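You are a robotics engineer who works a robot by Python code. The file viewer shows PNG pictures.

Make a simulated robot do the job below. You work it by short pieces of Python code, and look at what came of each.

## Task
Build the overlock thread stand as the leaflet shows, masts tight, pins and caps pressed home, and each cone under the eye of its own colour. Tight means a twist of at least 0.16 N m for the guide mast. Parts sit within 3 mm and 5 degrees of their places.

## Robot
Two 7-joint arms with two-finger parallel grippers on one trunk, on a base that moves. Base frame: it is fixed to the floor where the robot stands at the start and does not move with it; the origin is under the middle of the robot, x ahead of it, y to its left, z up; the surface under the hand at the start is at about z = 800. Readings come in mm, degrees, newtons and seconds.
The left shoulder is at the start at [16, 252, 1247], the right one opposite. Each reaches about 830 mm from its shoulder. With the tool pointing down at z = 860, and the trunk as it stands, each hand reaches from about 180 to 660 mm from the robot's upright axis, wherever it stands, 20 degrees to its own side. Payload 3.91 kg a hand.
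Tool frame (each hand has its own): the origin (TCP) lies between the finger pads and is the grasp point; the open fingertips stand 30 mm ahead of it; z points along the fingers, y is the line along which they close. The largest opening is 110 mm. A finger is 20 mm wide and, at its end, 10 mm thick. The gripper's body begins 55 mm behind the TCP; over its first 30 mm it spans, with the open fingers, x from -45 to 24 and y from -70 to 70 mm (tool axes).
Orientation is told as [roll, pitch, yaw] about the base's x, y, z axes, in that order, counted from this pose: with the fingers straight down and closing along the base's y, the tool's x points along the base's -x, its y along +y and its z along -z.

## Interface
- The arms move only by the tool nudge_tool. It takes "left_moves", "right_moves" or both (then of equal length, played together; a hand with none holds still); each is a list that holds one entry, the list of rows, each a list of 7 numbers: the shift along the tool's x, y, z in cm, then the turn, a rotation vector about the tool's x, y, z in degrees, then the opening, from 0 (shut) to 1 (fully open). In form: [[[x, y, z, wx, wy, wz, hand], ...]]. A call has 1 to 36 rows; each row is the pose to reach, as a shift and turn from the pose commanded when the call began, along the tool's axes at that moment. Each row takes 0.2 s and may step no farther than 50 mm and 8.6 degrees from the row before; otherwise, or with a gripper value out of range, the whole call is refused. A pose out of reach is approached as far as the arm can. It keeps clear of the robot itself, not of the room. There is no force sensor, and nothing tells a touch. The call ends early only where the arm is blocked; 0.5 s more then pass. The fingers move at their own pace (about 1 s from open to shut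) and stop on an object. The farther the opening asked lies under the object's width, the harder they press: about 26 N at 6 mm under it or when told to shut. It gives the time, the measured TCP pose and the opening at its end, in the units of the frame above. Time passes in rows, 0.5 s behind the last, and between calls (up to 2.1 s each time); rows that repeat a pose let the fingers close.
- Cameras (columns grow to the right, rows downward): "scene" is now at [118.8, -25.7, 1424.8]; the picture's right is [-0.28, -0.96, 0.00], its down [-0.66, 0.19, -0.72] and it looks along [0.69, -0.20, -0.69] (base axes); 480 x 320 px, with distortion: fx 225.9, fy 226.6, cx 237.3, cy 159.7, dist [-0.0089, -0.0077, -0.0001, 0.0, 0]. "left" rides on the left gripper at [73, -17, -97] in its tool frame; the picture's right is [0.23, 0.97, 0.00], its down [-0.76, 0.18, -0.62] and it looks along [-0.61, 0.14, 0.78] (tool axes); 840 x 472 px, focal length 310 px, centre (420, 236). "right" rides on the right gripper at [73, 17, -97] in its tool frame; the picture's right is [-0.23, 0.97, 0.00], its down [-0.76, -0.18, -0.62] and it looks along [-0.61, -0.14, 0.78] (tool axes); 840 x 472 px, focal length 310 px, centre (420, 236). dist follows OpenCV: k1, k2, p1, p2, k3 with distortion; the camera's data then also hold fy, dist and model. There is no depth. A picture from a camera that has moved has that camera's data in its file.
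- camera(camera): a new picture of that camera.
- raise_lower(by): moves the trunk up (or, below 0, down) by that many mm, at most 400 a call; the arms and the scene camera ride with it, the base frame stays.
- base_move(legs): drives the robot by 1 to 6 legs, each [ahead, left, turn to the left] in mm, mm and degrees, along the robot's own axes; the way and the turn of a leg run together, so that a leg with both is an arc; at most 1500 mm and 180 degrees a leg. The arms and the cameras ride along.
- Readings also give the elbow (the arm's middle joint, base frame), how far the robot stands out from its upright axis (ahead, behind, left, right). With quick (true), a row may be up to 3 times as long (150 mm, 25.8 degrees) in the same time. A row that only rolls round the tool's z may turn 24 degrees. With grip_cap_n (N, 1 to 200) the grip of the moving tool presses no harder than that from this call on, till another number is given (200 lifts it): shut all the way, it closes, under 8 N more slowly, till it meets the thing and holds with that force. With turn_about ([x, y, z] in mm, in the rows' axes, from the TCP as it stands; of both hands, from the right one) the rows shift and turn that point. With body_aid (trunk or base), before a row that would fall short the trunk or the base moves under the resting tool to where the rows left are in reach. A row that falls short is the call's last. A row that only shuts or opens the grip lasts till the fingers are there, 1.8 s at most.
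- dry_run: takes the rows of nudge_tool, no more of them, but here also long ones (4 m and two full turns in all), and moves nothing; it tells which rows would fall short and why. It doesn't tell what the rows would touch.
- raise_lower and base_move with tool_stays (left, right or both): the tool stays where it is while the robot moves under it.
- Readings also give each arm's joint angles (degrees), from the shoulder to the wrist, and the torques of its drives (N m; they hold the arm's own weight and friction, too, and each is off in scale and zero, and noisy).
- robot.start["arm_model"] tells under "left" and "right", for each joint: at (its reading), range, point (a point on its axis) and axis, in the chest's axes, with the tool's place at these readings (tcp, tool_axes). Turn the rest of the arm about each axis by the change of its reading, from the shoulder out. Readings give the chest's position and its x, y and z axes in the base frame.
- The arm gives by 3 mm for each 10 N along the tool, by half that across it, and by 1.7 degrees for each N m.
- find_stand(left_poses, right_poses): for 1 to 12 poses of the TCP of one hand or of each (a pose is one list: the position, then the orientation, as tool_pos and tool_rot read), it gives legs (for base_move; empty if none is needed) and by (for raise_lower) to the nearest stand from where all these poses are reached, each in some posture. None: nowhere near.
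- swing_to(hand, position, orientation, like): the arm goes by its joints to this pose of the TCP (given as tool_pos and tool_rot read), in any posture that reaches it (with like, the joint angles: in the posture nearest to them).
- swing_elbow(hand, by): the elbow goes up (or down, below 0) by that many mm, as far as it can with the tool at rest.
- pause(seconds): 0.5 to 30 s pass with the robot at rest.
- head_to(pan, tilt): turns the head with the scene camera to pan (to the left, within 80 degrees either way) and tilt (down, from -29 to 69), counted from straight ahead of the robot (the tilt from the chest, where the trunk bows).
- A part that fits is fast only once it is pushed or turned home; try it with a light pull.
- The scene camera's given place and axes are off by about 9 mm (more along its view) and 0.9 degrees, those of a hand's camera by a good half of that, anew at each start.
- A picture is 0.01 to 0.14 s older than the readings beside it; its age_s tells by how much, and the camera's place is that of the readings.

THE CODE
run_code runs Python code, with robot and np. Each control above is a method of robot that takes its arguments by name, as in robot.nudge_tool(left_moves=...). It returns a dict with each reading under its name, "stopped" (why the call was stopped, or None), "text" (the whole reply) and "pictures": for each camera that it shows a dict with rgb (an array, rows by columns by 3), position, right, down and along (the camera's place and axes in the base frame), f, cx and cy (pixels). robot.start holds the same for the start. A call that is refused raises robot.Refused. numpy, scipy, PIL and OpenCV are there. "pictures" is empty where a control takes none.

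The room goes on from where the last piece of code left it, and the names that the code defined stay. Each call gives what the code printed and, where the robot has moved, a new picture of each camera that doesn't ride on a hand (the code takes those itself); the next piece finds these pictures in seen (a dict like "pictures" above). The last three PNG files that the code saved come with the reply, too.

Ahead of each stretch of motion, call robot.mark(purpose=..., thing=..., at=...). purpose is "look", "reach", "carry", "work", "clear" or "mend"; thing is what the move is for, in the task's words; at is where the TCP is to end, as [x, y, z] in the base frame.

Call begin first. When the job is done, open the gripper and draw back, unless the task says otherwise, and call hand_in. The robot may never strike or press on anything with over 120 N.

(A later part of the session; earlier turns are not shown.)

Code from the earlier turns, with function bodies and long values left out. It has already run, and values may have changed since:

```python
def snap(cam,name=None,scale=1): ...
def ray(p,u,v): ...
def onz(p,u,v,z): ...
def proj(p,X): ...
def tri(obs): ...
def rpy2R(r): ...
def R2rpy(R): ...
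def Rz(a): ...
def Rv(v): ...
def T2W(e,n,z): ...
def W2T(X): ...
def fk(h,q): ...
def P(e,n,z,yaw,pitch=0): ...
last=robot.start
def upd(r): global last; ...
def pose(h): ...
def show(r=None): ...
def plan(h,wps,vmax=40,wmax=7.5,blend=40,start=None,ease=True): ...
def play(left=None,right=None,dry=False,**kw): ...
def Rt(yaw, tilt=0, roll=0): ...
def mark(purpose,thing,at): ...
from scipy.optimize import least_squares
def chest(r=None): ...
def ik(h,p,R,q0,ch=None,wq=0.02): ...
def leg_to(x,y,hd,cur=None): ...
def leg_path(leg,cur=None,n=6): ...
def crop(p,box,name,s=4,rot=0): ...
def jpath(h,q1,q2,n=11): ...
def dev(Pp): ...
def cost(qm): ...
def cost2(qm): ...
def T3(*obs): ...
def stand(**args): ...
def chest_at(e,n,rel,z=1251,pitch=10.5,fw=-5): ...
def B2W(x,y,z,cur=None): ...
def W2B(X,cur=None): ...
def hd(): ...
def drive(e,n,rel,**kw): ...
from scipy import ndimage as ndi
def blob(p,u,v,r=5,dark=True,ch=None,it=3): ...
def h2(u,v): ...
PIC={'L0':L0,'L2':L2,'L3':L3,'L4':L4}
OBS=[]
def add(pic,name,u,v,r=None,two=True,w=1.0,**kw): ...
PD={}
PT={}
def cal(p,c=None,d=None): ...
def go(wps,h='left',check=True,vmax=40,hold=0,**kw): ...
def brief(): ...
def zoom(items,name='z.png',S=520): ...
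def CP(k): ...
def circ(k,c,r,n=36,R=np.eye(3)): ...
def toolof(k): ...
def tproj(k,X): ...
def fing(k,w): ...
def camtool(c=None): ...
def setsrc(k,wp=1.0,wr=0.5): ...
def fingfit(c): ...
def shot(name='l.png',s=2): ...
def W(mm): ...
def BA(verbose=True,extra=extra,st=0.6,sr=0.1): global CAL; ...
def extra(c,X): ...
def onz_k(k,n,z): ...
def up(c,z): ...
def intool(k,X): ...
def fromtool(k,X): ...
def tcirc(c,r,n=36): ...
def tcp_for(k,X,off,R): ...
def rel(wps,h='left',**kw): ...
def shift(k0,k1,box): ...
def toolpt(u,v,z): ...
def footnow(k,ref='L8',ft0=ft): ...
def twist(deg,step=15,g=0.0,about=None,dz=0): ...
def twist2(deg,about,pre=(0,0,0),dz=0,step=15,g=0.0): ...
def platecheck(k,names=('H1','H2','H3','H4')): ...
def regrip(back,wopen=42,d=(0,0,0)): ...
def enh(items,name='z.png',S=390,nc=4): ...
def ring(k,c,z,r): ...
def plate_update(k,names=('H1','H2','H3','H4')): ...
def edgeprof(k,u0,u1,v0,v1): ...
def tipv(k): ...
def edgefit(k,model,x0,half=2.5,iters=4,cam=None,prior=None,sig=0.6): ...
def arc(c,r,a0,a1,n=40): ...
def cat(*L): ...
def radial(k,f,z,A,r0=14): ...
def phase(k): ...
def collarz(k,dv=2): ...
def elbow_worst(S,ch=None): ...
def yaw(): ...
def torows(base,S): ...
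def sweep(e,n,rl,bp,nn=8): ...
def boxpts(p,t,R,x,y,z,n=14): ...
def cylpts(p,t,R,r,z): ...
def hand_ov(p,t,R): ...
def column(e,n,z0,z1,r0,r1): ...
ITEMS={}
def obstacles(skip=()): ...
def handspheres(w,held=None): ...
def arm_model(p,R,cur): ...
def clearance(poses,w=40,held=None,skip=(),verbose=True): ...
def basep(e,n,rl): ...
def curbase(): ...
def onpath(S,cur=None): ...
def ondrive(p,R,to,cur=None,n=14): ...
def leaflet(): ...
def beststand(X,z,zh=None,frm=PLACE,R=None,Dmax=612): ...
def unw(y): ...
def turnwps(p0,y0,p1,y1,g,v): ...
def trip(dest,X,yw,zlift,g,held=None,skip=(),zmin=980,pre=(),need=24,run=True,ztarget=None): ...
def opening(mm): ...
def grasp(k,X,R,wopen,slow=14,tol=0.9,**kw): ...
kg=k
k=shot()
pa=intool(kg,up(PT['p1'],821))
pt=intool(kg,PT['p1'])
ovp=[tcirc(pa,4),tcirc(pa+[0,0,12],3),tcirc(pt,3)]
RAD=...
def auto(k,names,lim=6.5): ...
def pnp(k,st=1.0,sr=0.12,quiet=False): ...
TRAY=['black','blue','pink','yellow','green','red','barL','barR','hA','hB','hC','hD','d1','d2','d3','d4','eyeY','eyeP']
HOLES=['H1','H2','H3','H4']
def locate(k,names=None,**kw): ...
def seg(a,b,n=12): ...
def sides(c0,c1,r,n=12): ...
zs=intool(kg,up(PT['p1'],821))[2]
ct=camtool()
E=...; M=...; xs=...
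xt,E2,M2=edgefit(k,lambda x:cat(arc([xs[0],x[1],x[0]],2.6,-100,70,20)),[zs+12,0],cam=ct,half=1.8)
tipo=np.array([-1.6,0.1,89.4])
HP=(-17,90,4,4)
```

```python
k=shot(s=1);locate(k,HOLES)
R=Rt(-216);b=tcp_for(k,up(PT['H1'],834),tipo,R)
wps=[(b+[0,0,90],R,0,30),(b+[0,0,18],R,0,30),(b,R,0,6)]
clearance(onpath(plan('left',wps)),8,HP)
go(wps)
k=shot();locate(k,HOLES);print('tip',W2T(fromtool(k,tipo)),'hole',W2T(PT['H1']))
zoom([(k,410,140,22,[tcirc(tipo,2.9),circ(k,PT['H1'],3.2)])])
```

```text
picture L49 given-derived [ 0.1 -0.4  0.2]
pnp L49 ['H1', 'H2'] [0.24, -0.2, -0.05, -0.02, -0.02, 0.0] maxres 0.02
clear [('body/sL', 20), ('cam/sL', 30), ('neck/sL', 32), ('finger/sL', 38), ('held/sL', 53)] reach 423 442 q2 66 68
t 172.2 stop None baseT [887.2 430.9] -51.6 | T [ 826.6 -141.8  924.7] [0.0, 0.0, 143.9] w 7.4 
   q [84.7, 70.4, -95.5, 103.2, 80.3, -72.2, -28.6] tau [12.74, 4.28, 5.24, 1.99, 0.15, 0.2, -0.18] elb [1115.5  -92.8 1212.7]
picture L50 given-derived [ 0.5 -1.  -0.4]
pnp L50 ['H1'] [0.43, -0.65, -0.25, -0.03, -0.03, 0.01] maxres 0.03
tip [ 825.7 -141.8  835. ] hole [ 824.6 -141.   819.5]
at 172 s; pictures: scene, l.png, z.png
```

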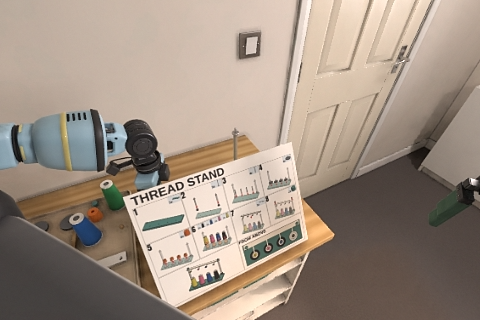

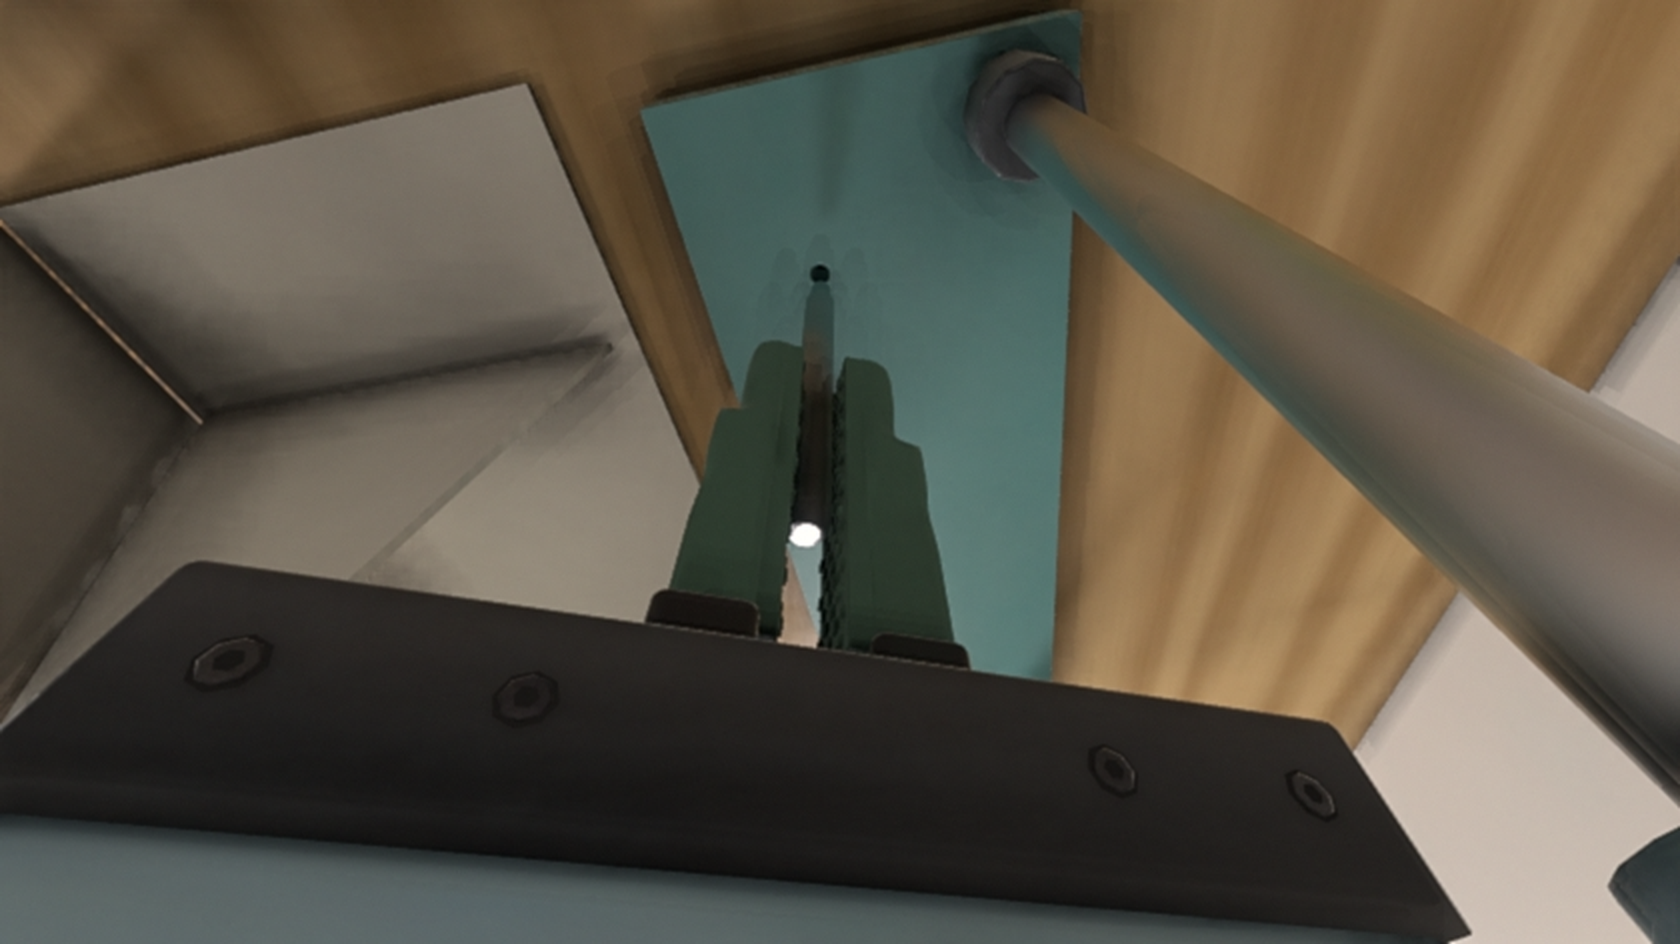

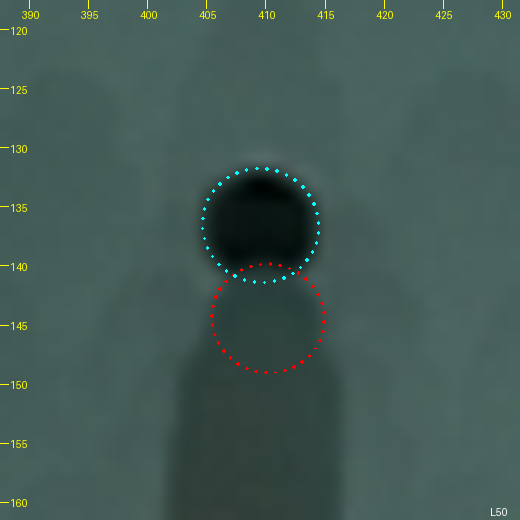

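```python
def holefit(k,X,r=3.2,a0=-100,a1=80,half=2.0):
    """hole centre in the tool frame from its near rim; X: its expected place (world)"""
    h=intool(k,X);x,E,M=edgefit(k,lambda x:arc([x[0],x[1],h[2]],r,a0,a1,24),h[:2],cam=camtool(),half=half);return np.r_[x,h[2]],E,M
def offset(k,h,tip):
    """table-axes shift that brings tip (tool) over h (tool)"""
    R=Rv(PD.get(k,np.zeros(6))[3:])@PIC[k]['tool'][1];return W2T(R@(h-tip))
h,E,M=holefit(k,PT['H1']);d=offset(k,h,tipo);print(h,d)
rel([((d[0],d[1],-5),0,2.5),((d[0],d[1],d[2]+5),0,2.5)])
k=shot(s=1);PD[k]=PD['L50'].copy()
h,E,M=holefit(k,PT['H1'],a0=-80,a1=60);d=offset(k,h,tipo);print(h,d)
zoom([(k,410,142,16,[tcirc(tipo,2.9),E,M])])
```

```text
[ -3.   -0.4 104.9] [ -1.    1.1 -15.5]
t 173.6 stop None baseT [887.2 430.9] -51.6 | T [ 823.1 -139.8  913.5] [0.1, 0.0, 143.9] w 7.4 
   q [85.3, 69.3, -98.1, 102.4, 80.0, -70.3, -28.0] tau [13.08, 3.98, 5.56, 1.56, 0.09, 0.2, -0.19] elb [1108.3  -93.9 1212.2]
picture L51 given-derived [ 2.  -1.8  0.1]
[ 0.5  0.1 93.7] [ 1.9 -0.9 -4.3]
at 174 s; pictures: scene, l.png, z.png
```

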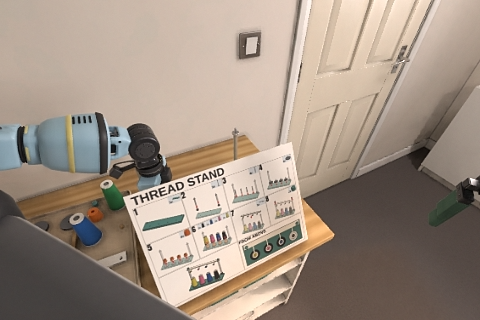

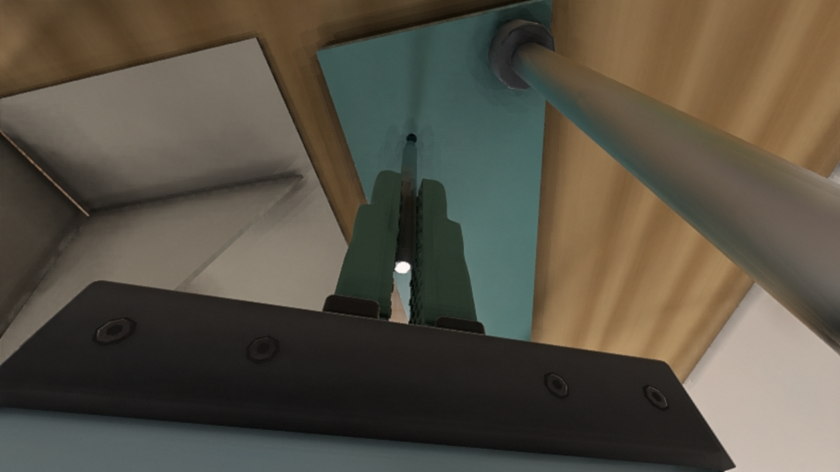

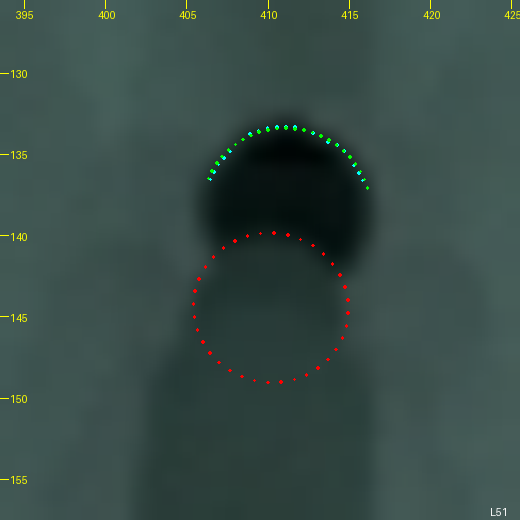

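```python
rel([((d[0]*.75,d[1]*.75,-2),0,1.0)])
k=shot(s=1);PD[k]=PD['L50'].copy()
h,E,M=holefit(k,PT['H1'],a0=-80,a1=60);d=offset(k,h,tipo);print(h,d)
zoom([(k,410,142,16,[tcirc(tipo,2.9),E,M])])
```

```text
t 174.9 stop None baseT [887.1 431. ] -51.6 | T [ 825.2 -141.   909.1] [0.1, -0.1, 143.9] w 7.4 
   q [84.9, 69.3, -98.2, 102.1, 79.8, -69.7, -28.3] tau [12.72, 4.05, 5.68, 1.34, 0.18, 0.28, -0.34] elb [1108.4  -94.  1208.3]
picture L52 given-derived [ 1.  -0.1  0.5]
[-0.9  0.  89.3] [ 0.6 -0.2  0.1]
at 175 s; pictures: scene, l.png, z.png
```

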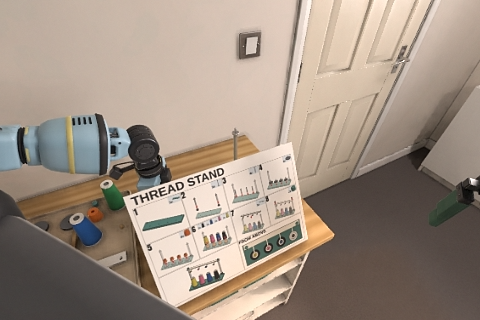

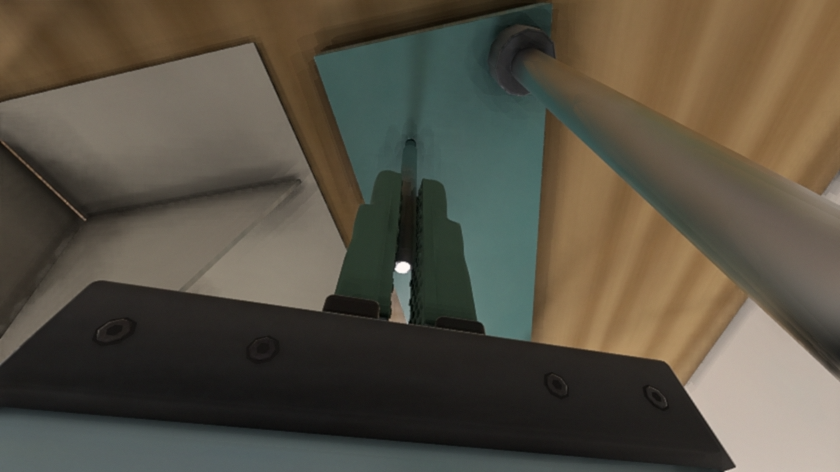

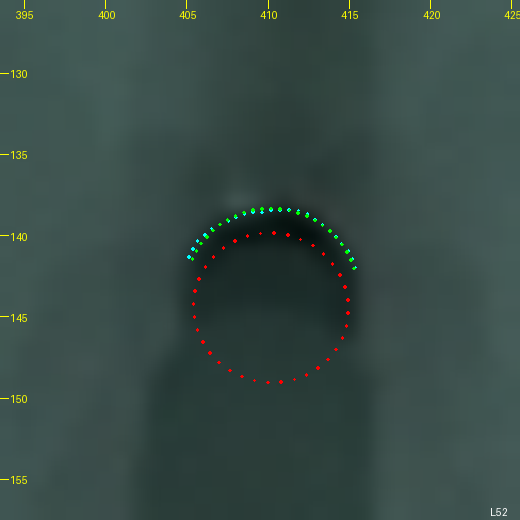

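```python
mark('work','pin',up(PT['H1'],896))
rel([((0.4,-0.1,-1),0,1.0),((0.4,-0.1,-5),0,2.5)])
k=shot(s=1)
zoom([(k,410,142,16,[tcirc(tipo,2.9)])])
```

```text
t 176.1 stop None baseT [887.1 431. ] -51.6 | T [ 824.8 -139.4  905. ] [0.1, -0.1, 143.9] w 7.4 
   q [84.5, 69.1, -98.2, 101.7, 79.7, -69.2, -28.3] tau [12.48, 3.78, 4.98, 1.27, 0.08, 0.11, -0.22] elb [1107.6  -93.6 1208.2]
picture L53 given-derived [ 0.7 -1.9  1.5]
at 176 s; pictures: scene, l.png, z.png
```

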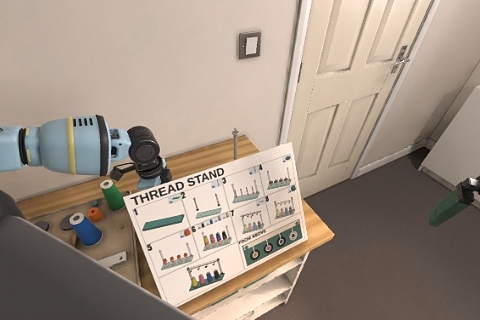

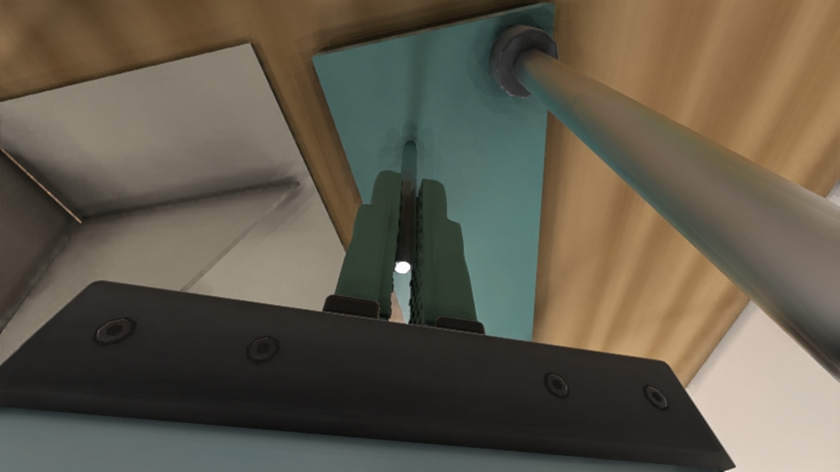

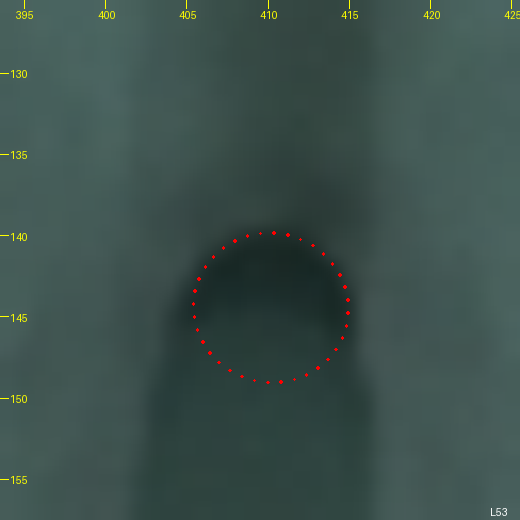

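```python
def force(tau0):
    """force that the hand exerts (table axes), from the change of the joint torques"""
    cp,C=chest();a,B,pts,ax=fk('left',last['left_joint angles']);J=np.array([C@np.cross(ax[i],a-pts[i]) for i in range(7)])
    dt=np.array(last['left_joint torques'])-tau0;w=np.array([1,1,1,1,3,3,0.1])
    return W2T(np.linalg.lstsq(J*w[:,None],dt*w,rcond=None)[0])
tau0=np.array(last['left_joint torques'])
rel([((0,0,-14),0,3)]);print('F',force(tau0))
k=shot(s=1)
zoom([('L53',406,205,75),(k,406,205,75),(k,410,148,16,[tcirc(pa,4.2)])])
```

```text
t 177.7 stop None baseT [887.1 431. ] -51.6 | T [ 825.6 -140.5  896.7] [0.1, -0.2, 143.9] w 7.4 
   q [83.3, 68.6, -98.4, 100.7, 79.2, -67.9, -28.5] tau [8.15, 3.54, 2.18, 1.02, -0.07, 0.23, -0.18] elb [1106.4  -93.6 1205.3]
F [-0. -0. -0.]
picture L54 given-derived [ 0.2 -0.3  1.5]
at 178 s; pictures: scene, l.png, z.png
```

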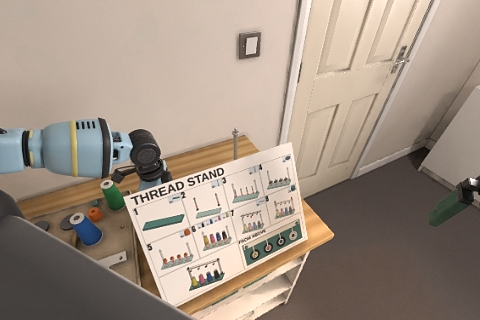

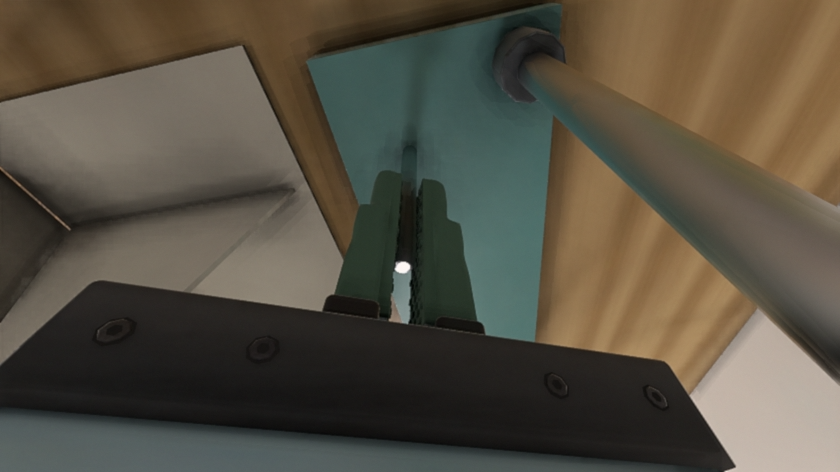

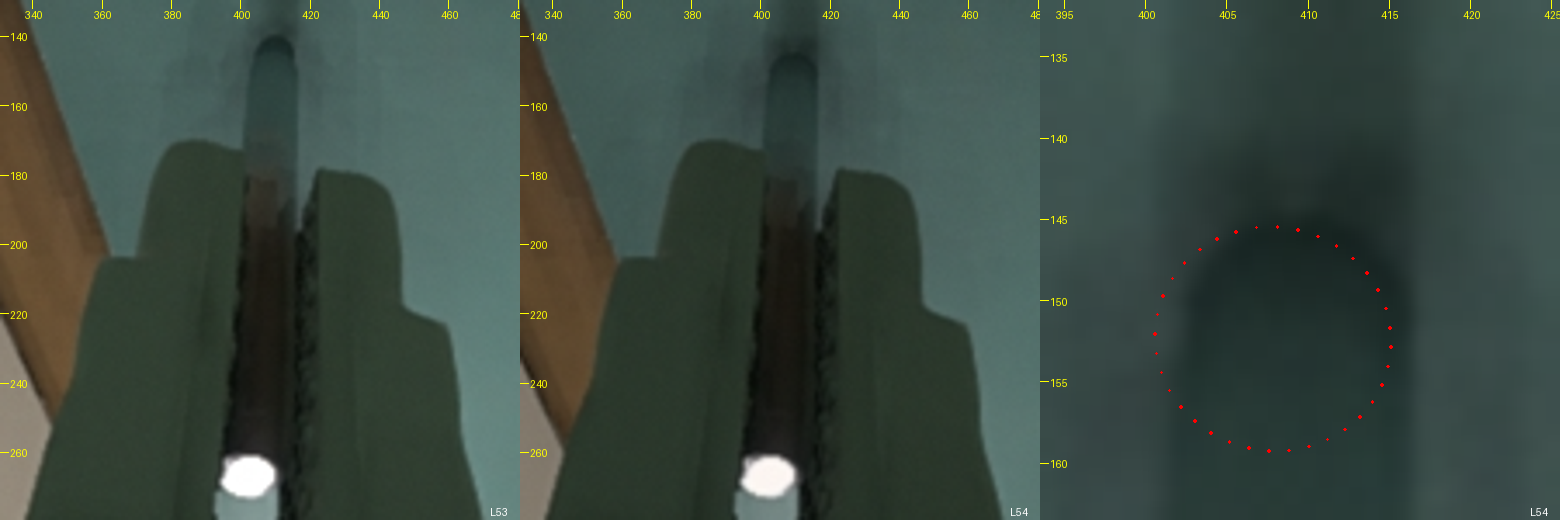

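```python
_f=force
def force(t): return _f(t)*1000
print('F',force(tau0))
rel([((0,0,-8),0,3)]);print('F',force(tau0))
k=shot(s=1)
print('top shift',shift('L53',k,(392,255,414,278)),'plate shift',shift('L54',k,(290,40,340,90)),shift('L54',k,(490,10,570,100)))
```

```text
F [ -0.4  -0.6 -10.8]
t 178.9 stop None baseT [887.1 431. ] -51.6 | T [ 823.8 -140.5  893.8] [0.1, -0.3, 143.9] w 7.7 
   q [82.8, 68.1, -98.3, 100.1, 79.2, -67.5, -28.8] tau [5.2, 3.36, -1.2, 0.65, -0.33, 0.39, -0.23] elb [1105.8  -91.5 1204.6]
F [ -0.9  -1.8 -20.5]
picture L55 given-derived [ 2.6 -0.5 -0.4]
top shift (array([-0.9,  7.2]), np.float64(0.9510027766227722)) plate shift (array([-2.1, -1.7]), np.float64(0.9695981740951538)) (array([ 3.4, -3.1]), np.float64(0.8757082223892212))
at 179 s; pictures: scene, l.png
```

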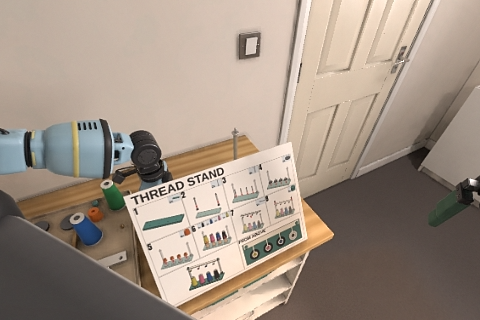

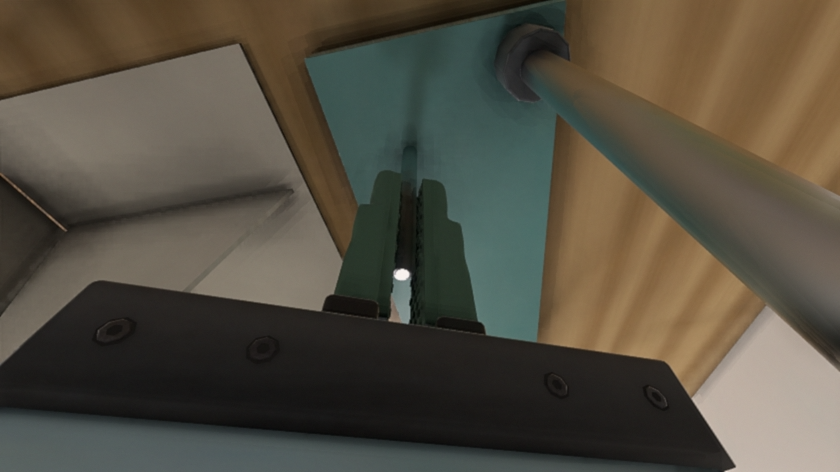

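```python
rel([((0,0,13.5),0,4)]);print('F',force(tau0))
k=shot(s=1)
print('top shift',shift('L55',k,(392,262,414,285)),'plate shift',shift('L55',k,(290,40,340,90)),shift('L55',k,(490,10,570,100)))
zoom([('L54',409,150,14),('L55',409,150,14),(k,409,150,14)])
```

```text
t 180.1 stop None baseT [887.2 430.9] -51.6 | T [ 824.3 -140.7  893.9] [0.0, -0.6, 143.7] w 7.5 
   q [82.8, 68.7, -98.0, 100.9, 79.1, -67.5, -28.6] tau [14.99, 5.9, 6.7, 1.81, -0.2, -0.86, -0.23] elb [1107.4  -94.  1207. ]
F [ 4.7 -0.1  9.9]
picture L56 given-derived [ 0.5 -0.7  0.9]
top shift (array([0.3, 0. ]), np.float64(0.9724744558334351)) plate shift (array([0.1, 0.2]), np.float64(0.9751178026199341)) (array([-0.2,  0.5]), np.float64(0.938561201095581))
at 180 s; pictures: scene, l.png, z.png
```

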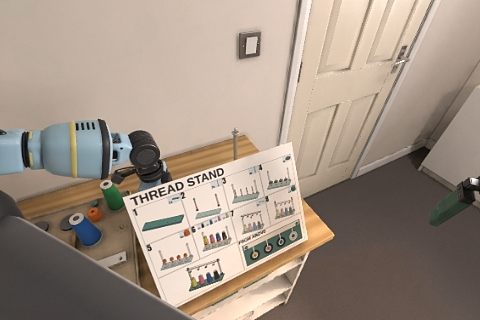

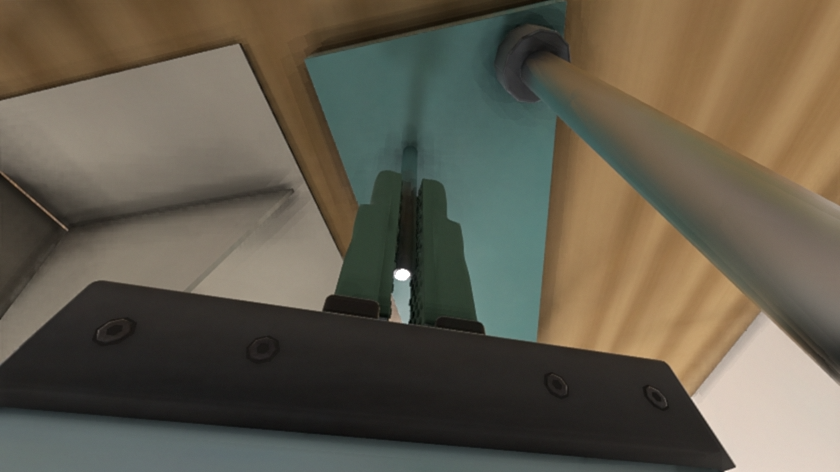

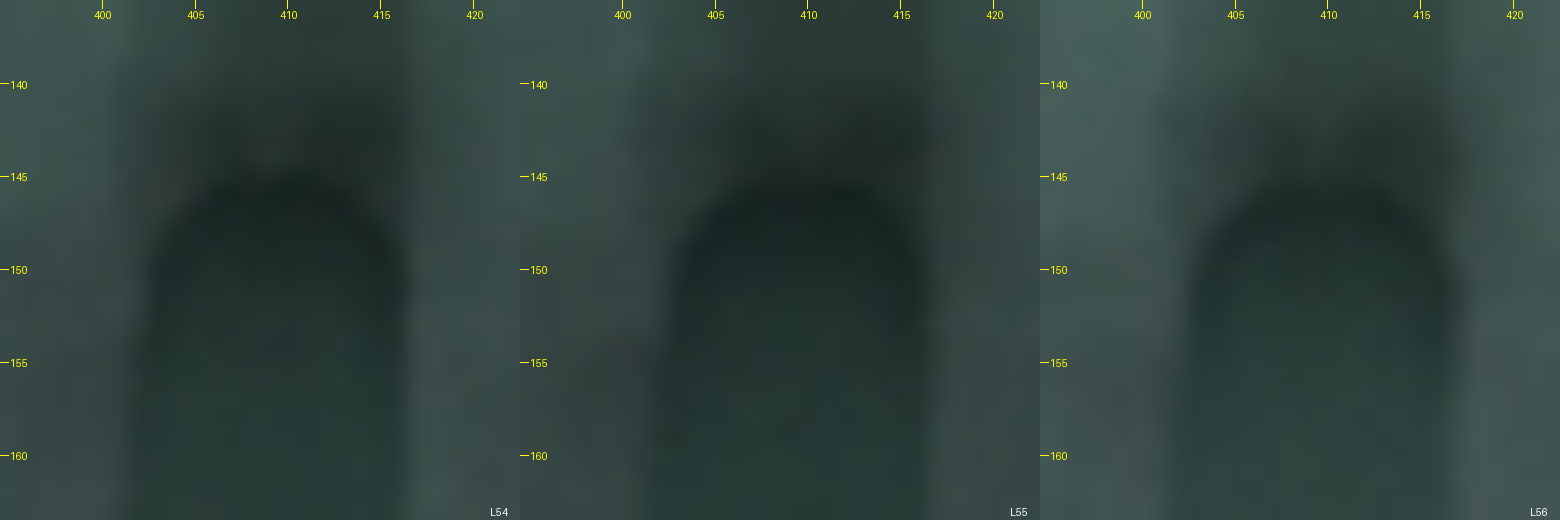

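```python
rel([((0,0,-3),W(20),3),((0,0,-3.2),W(20),0.2),((0,0,52),W(20),25)])
p,R=pose('left');tg=tcp_for('L50',up(PT['H1'],946),np.zeros(3),Rt(-216))
go([(tg+[0,0,2],Rt(-216),0,5),(tg,Rt(-216),0,1)])
tau0=np.array(last['left_joint torques']);k0=shot(s=1)
rel([((0,0,-9),0,3)]);print('F',force(tau0));k1=shot(s=1)
```

```text
t 181.7 stop None baseT [887.2 430.9] -51.6 | T [ 824.6 -140.4  950.4] [0.1, -0.1, 143.9] w 20.3 
   q [87.3, 71.5, -94.2, 105.3, 81.8, -75.6, -28.3] tau [12.71, 3.67, 5.1, 1.28, 0.27, 0.1, -0.26] elb [1119.3  -91.9 1221. ]
t 183.0 stop None baseT [887.2 430.9] -51.6 | T [ 824.1 -142.1  944.9] [0.1, -0.1, 143.8] w 0.3 
   q [86.7, 71.1, -94.4, 104.7, 81.5, -75.0, -28.5] tau [12.85, 4.33, 6.02, 1.54, 0.13, 0.13, -0.16] elb [1116.   -94.6 1217.5]
picture L57 given-derived [1.7 0.2 0.5]
t 184.4 stop None baseT [887.2 430.9] -51.6 | T [ 823.2 -139.9  942.7] [0.1, 0.0, 143.9] w 0.3 
   q [89.5, 70.8, -97.7, 104.6, 82.0, -74.0, -28.1] tau [7.05, 2.47, 0.46, 0.61, 0.28, 0.18, -0.19] elb [1114.4  -94.4 1221. ]
F [ -1.1   0.5 -16.6]
picture L58 given-derived [ 0.9 -0.9  1. ]
at 184 s; pictures: scene, l.png
```

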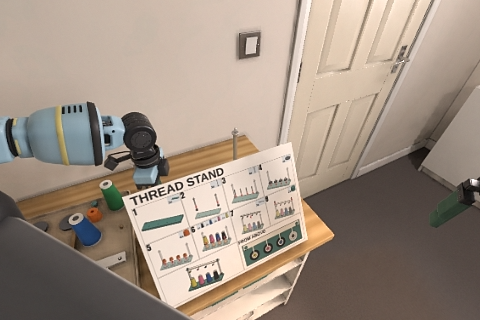

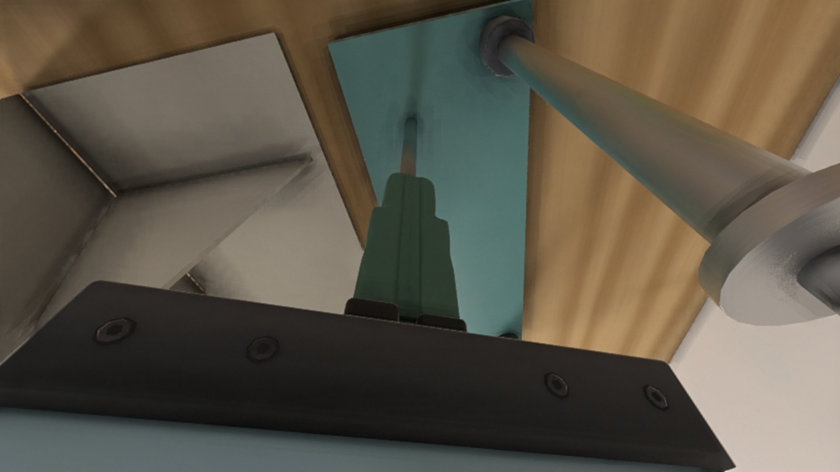

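```python
rel([((0,0,-10.5),0,3)]);print('F',force(tau0));k2=shot(s=1)
for box in((690,230,760,330),(310,25,360,70),(470,5,540,85),(255,20,300,60),(85,165,135,215),(495,322,525,342)): print(box,shift(k1,k2,box))
```

```text
t 185.6 stop None baseT [887.1 431. ] -51.6 | T [ 821.1 -140.3  943.4] [0.4, -0.2, 143.8] w 0.3 
   q [89.2, 70.5, -97.5, 104.0, 81.9, -73.6, -28.3] tau [-1.63, 1.44, -5.19, 0.12, 0.02, 0.32, -0.25] elb [1113.1  -94.4 1220.3]
F [ -2.3  -0.4 -37.9]
picture L59 given-derived [ 1.3 -0.3 -0.2]
(690, 230, 760, 330) (array([ 4.5, -8.4]), np.float64(0.8681968450546265))
(310, 25, 360, 70) (array([-3.5, -5.7]), np.float64(0.9727378487586975))
(470, 5, 540, 85) (array([-1.5, -6.6]), np.float64(0.7453272342681885))
(255, 20, 300, 60) (array([-4.2, -5.9]), np.float64(0.9938244819641113))
(85, 165, 135, 215) (array([-4. , -1.9]), np.float64(0.9562122821807861))
(495, 322, 525, 342) (array([-1.5, -0.6]), np.float64(0.7615066766738892))
at 186 s; pictures: scene, l.png
```

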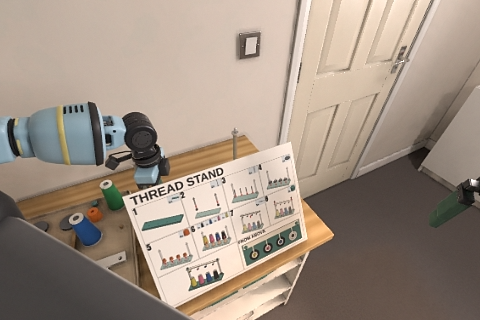

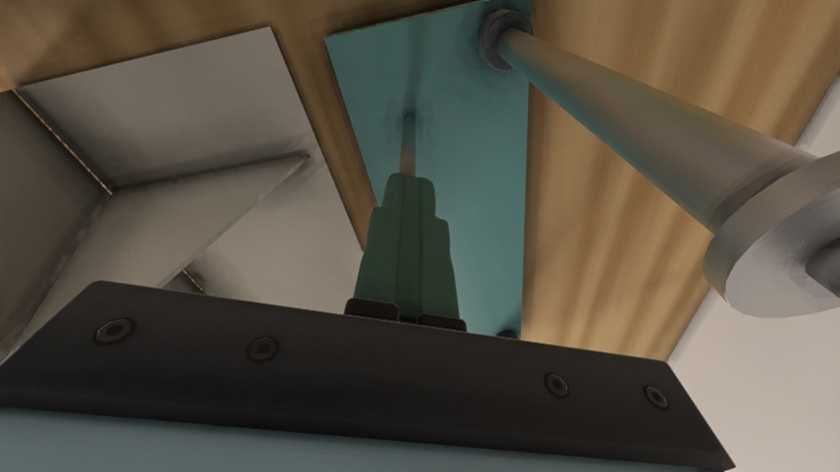

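```python
p1_=cal(PIC[k1]);obs=[((712,262),1007,(690,230,760,330)),((330,45),819.6,(310,25,360,70)),((505,45),835,(470,5,540,85)),((277,35),803,(255,20,300,60)),((113,192),803,(85,165,135,215)),((510,334),830,(495,322,525,342))]
Xs=[onz(p1_,*uv,z) for uv,z,b in obs];uv2=[np.array(uv)+shift(k1,k2,b)[0] for uv,z,b in obs]
s=least_squares(lambda d:np.ravel([proj(cal(PIC[k1],None,d),X)-u for X,u in zip(Xs,uv2)]),np.zeros(6));d=s.x
print('camera moved',W2T(d[:3]),d[3:],'tcp moved',W2T(d[:3]+(Rv(d[3:])-np.eye(3))@(PIC[k1]['tool'][0]-p1_['position'])),np.abs(s.fun).max().round(2))
mark('clear','pin',up(PT['H1'],1000))
rel([((0,0,20),0,8),((0,0,75),W(26),28)])
k=shot()
```

```text
camera moved [-2.9 -1.5 -1.3] [ 0.2  0.1 -0. ] tcp moved [-3.  -1.2 -1.1] 0.92
t 187.8 stop None baseT [887.2 430.9] -51.6 | T [ 823.2 -138.1  999.2] [0.1, 0.0, 143.9] w 26.4 
   q [93.6, 72.9, -93.1, 107.9, 85.3, -81.8, -27.9] tau [12.38, 1.88, 5.76, 0.91, 0.14, 0.27, -0.3] elb [1126.2  -93.6 1235.8]
picture L60 given-derived [ 1.3 -0.8 -0.8]
at 188 s; pictures: scene, l.png
```

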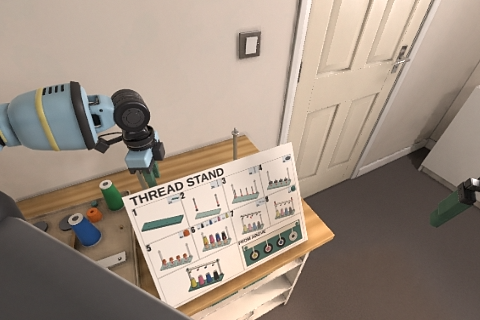

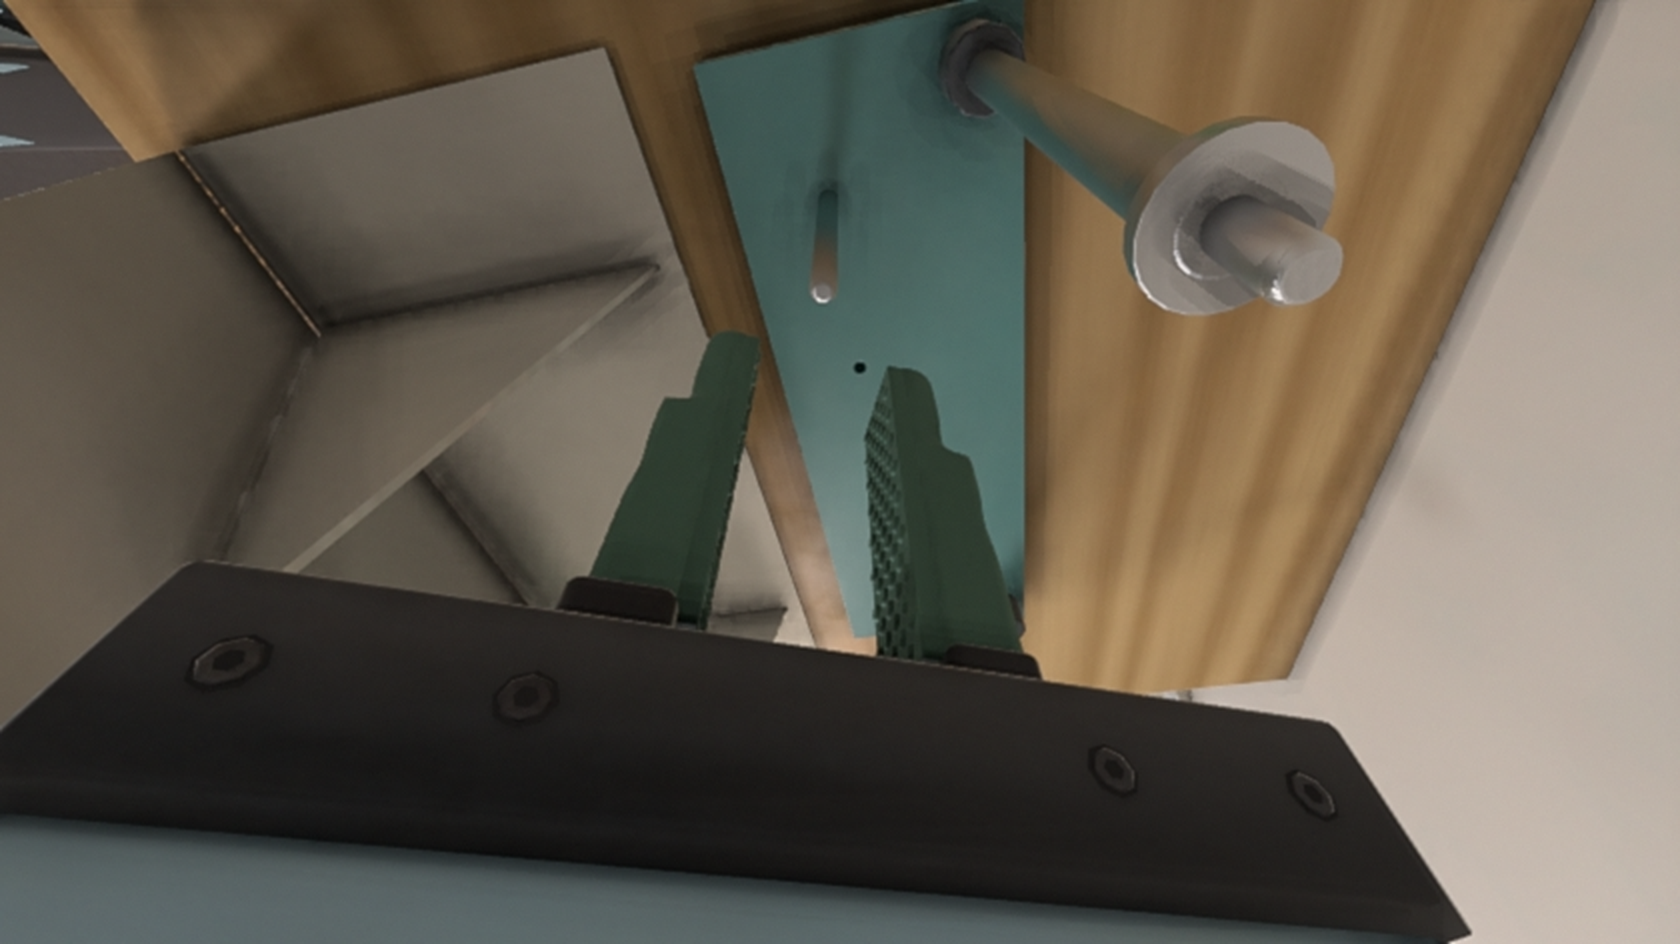

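```python
locate(k,['H2']);print('pin top',W2T(onz(CP(k),*blob(PIC[k],*h2(822,292),7,dark=False),913.6)),W2T(PT['H1']))
ITEMS['P1']=(*W2T(PT['H1'])[:2],820,914,4,4);HOLES=['H2','H3','H4']
def fetch_pin(n,stand,yw=-180):
    mark('reach','pin',up(PT[n],897))
    trip(stand,PT[n],yw,max(1000,pose('left')[0][2]+1),W(26),zmin=1000)
    R=Rt(yw);wps=[(up(PT[n],985),R,W(24),40),(up(PT[n],962),R,W(24),14)];clearance(onpath(plan('left',wps)),24,skip=[n]);go(wps)
    k=shot();locate(k)
    uv=proj(CP(k),up(PT[n],915));zoom([(k,*uv,14,[circ(k,up(PT[n],915),3),circ(k,up(PT[n],914),4)])]);return k
k=fetch_pin('p2',(805,510,-12))
```

```text
pnp L60 ['H2'] [0.49, -1.34, -0.46, -0.09, -0.05, 0.03] maxres 0.06
pin top [ 821.7 -138.5  913.6] [ 824.6 -141.   819.5]
transit z 1045 T [ 896.9 -154.3 1045. ] yaw -216 -220
clear [('finger/sL', 23), ('elbow/endwall', 46), ('body/sL', 51), ('body/leaflet', 55), ('body-/leaflet', 61)] reach 401 417 q2 70 80
t 189.7 stop None baseT [887.2 430.9] -51.6 | T [ 899.7 -157.  1048.1] [-0.5, -0.1, 140.9] w 26.4 
   q [96.7, 85.5, -88.8, 111.9, 89.4, -88.5, -39.9] tau [9.94, 2.3, 5.57, 1.15, 0.22, -0.01, -0.23] elb [1193.8  -64.4 1247.2]
t 192.0 stop None baseT [802.  514.7] -12.7 | T [1185.4   60.7 1047.2] [-0.3, -0.1, 179.6] w 26.4 
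   q [96.7, 85.6, -88.8, 111.9, 89.4, -88.4, -39.9] tau [9.6, 1.22, 6.23, 0.81, 0.22, 0.06, -0.23] elb [1356.4  316.5 1249.7]
clear [('elbow/endwall', 51), ('finger/p3', 77), ('forearm/endwall', 93), ('body/p3', 122), ('cam/p3', 131)] reach 409 416 q2 80 81
t 193.3 stop None baseT [801.8 514.8] -12.7 | T [1184.9   64.5  962.1] [0.2, -0.1, -179.9] w 24.4 
   q [87.1, 83.9, -93.6, 110.3, 82.8, -75.2, -38.4] tau [9.03, 4.3, 5.15, 1.37, 0.11, 0.23, -0.22] elb [1357.2  309.1 1232.4]
picture L61 given-derived [ 1.  -1.4 -0.3]
pnp L61 ['pink', 'barL', 'hA', 'hB', 'd1', 'd3', 'eyeY', 'eyeP'] [-0.03, -0.36, -0.36, 0.04, -0.0, -0.02] maxres 0.25
at 193 s; pictures: scene, l.png, z.png
```

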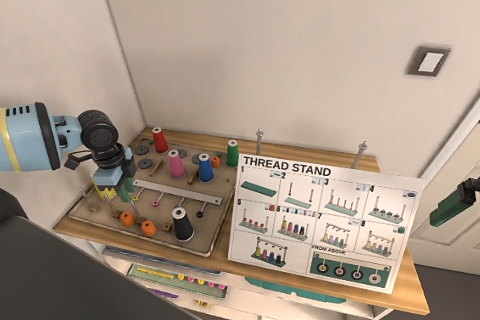

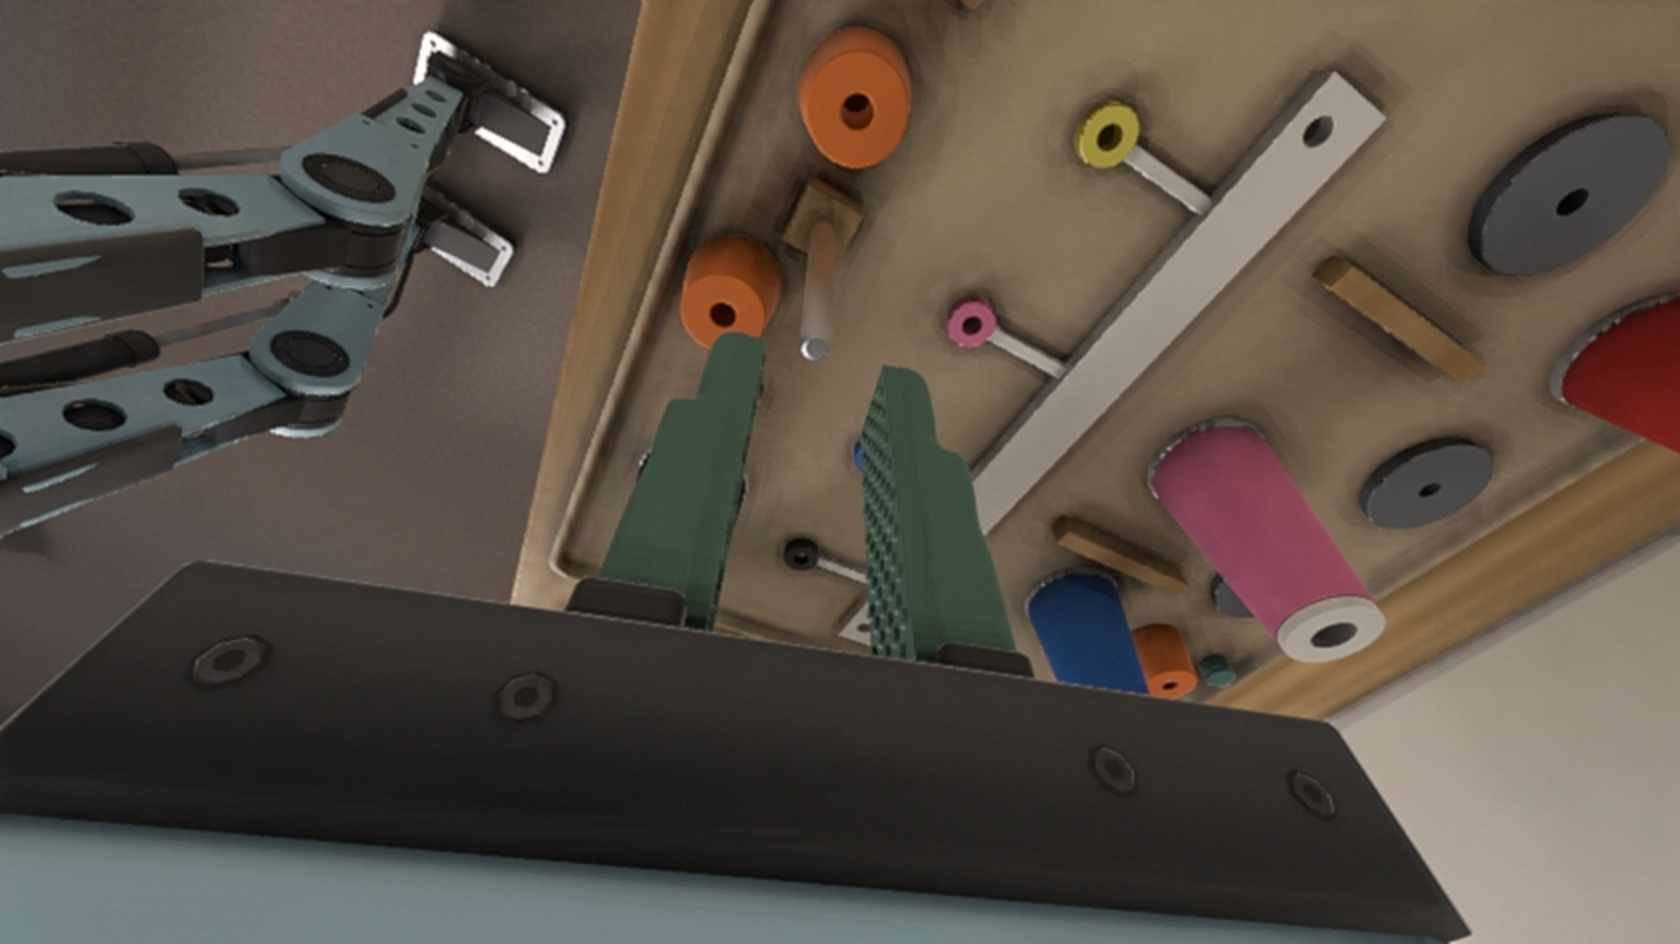

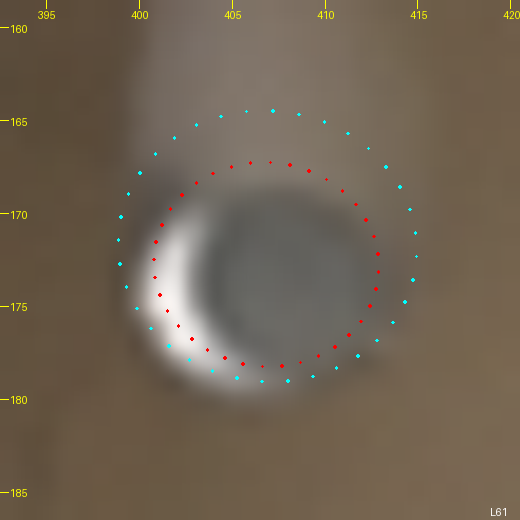

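```python
H=PT['H1'];k6='L60'
zoom([(k6,411,143,16,[circ(k6,up(H,913.6),3),circ(k6,up(H,912.6),4)]),(k6,414,100,16,[circ(k6,H,4)]),(k6,620,112,65,[circ(k6,up(PT['sL'],1008.5),12),circ(k6,up(PT['sL'],1027),3)]),(k6,490,36,32,[circ(k6,PT['sL'],14),circ(k6,up(PT['sL'],841),14)]),('L57',411,150,40,[circ('L57',H,4),circ('L57',up(H,913.6),4)]),('L58',411,150,40,[circ('L58',H,4),circ('L58',up(H,913.6),4)])])
```

```text
at 193 s; pictures: z.png
```

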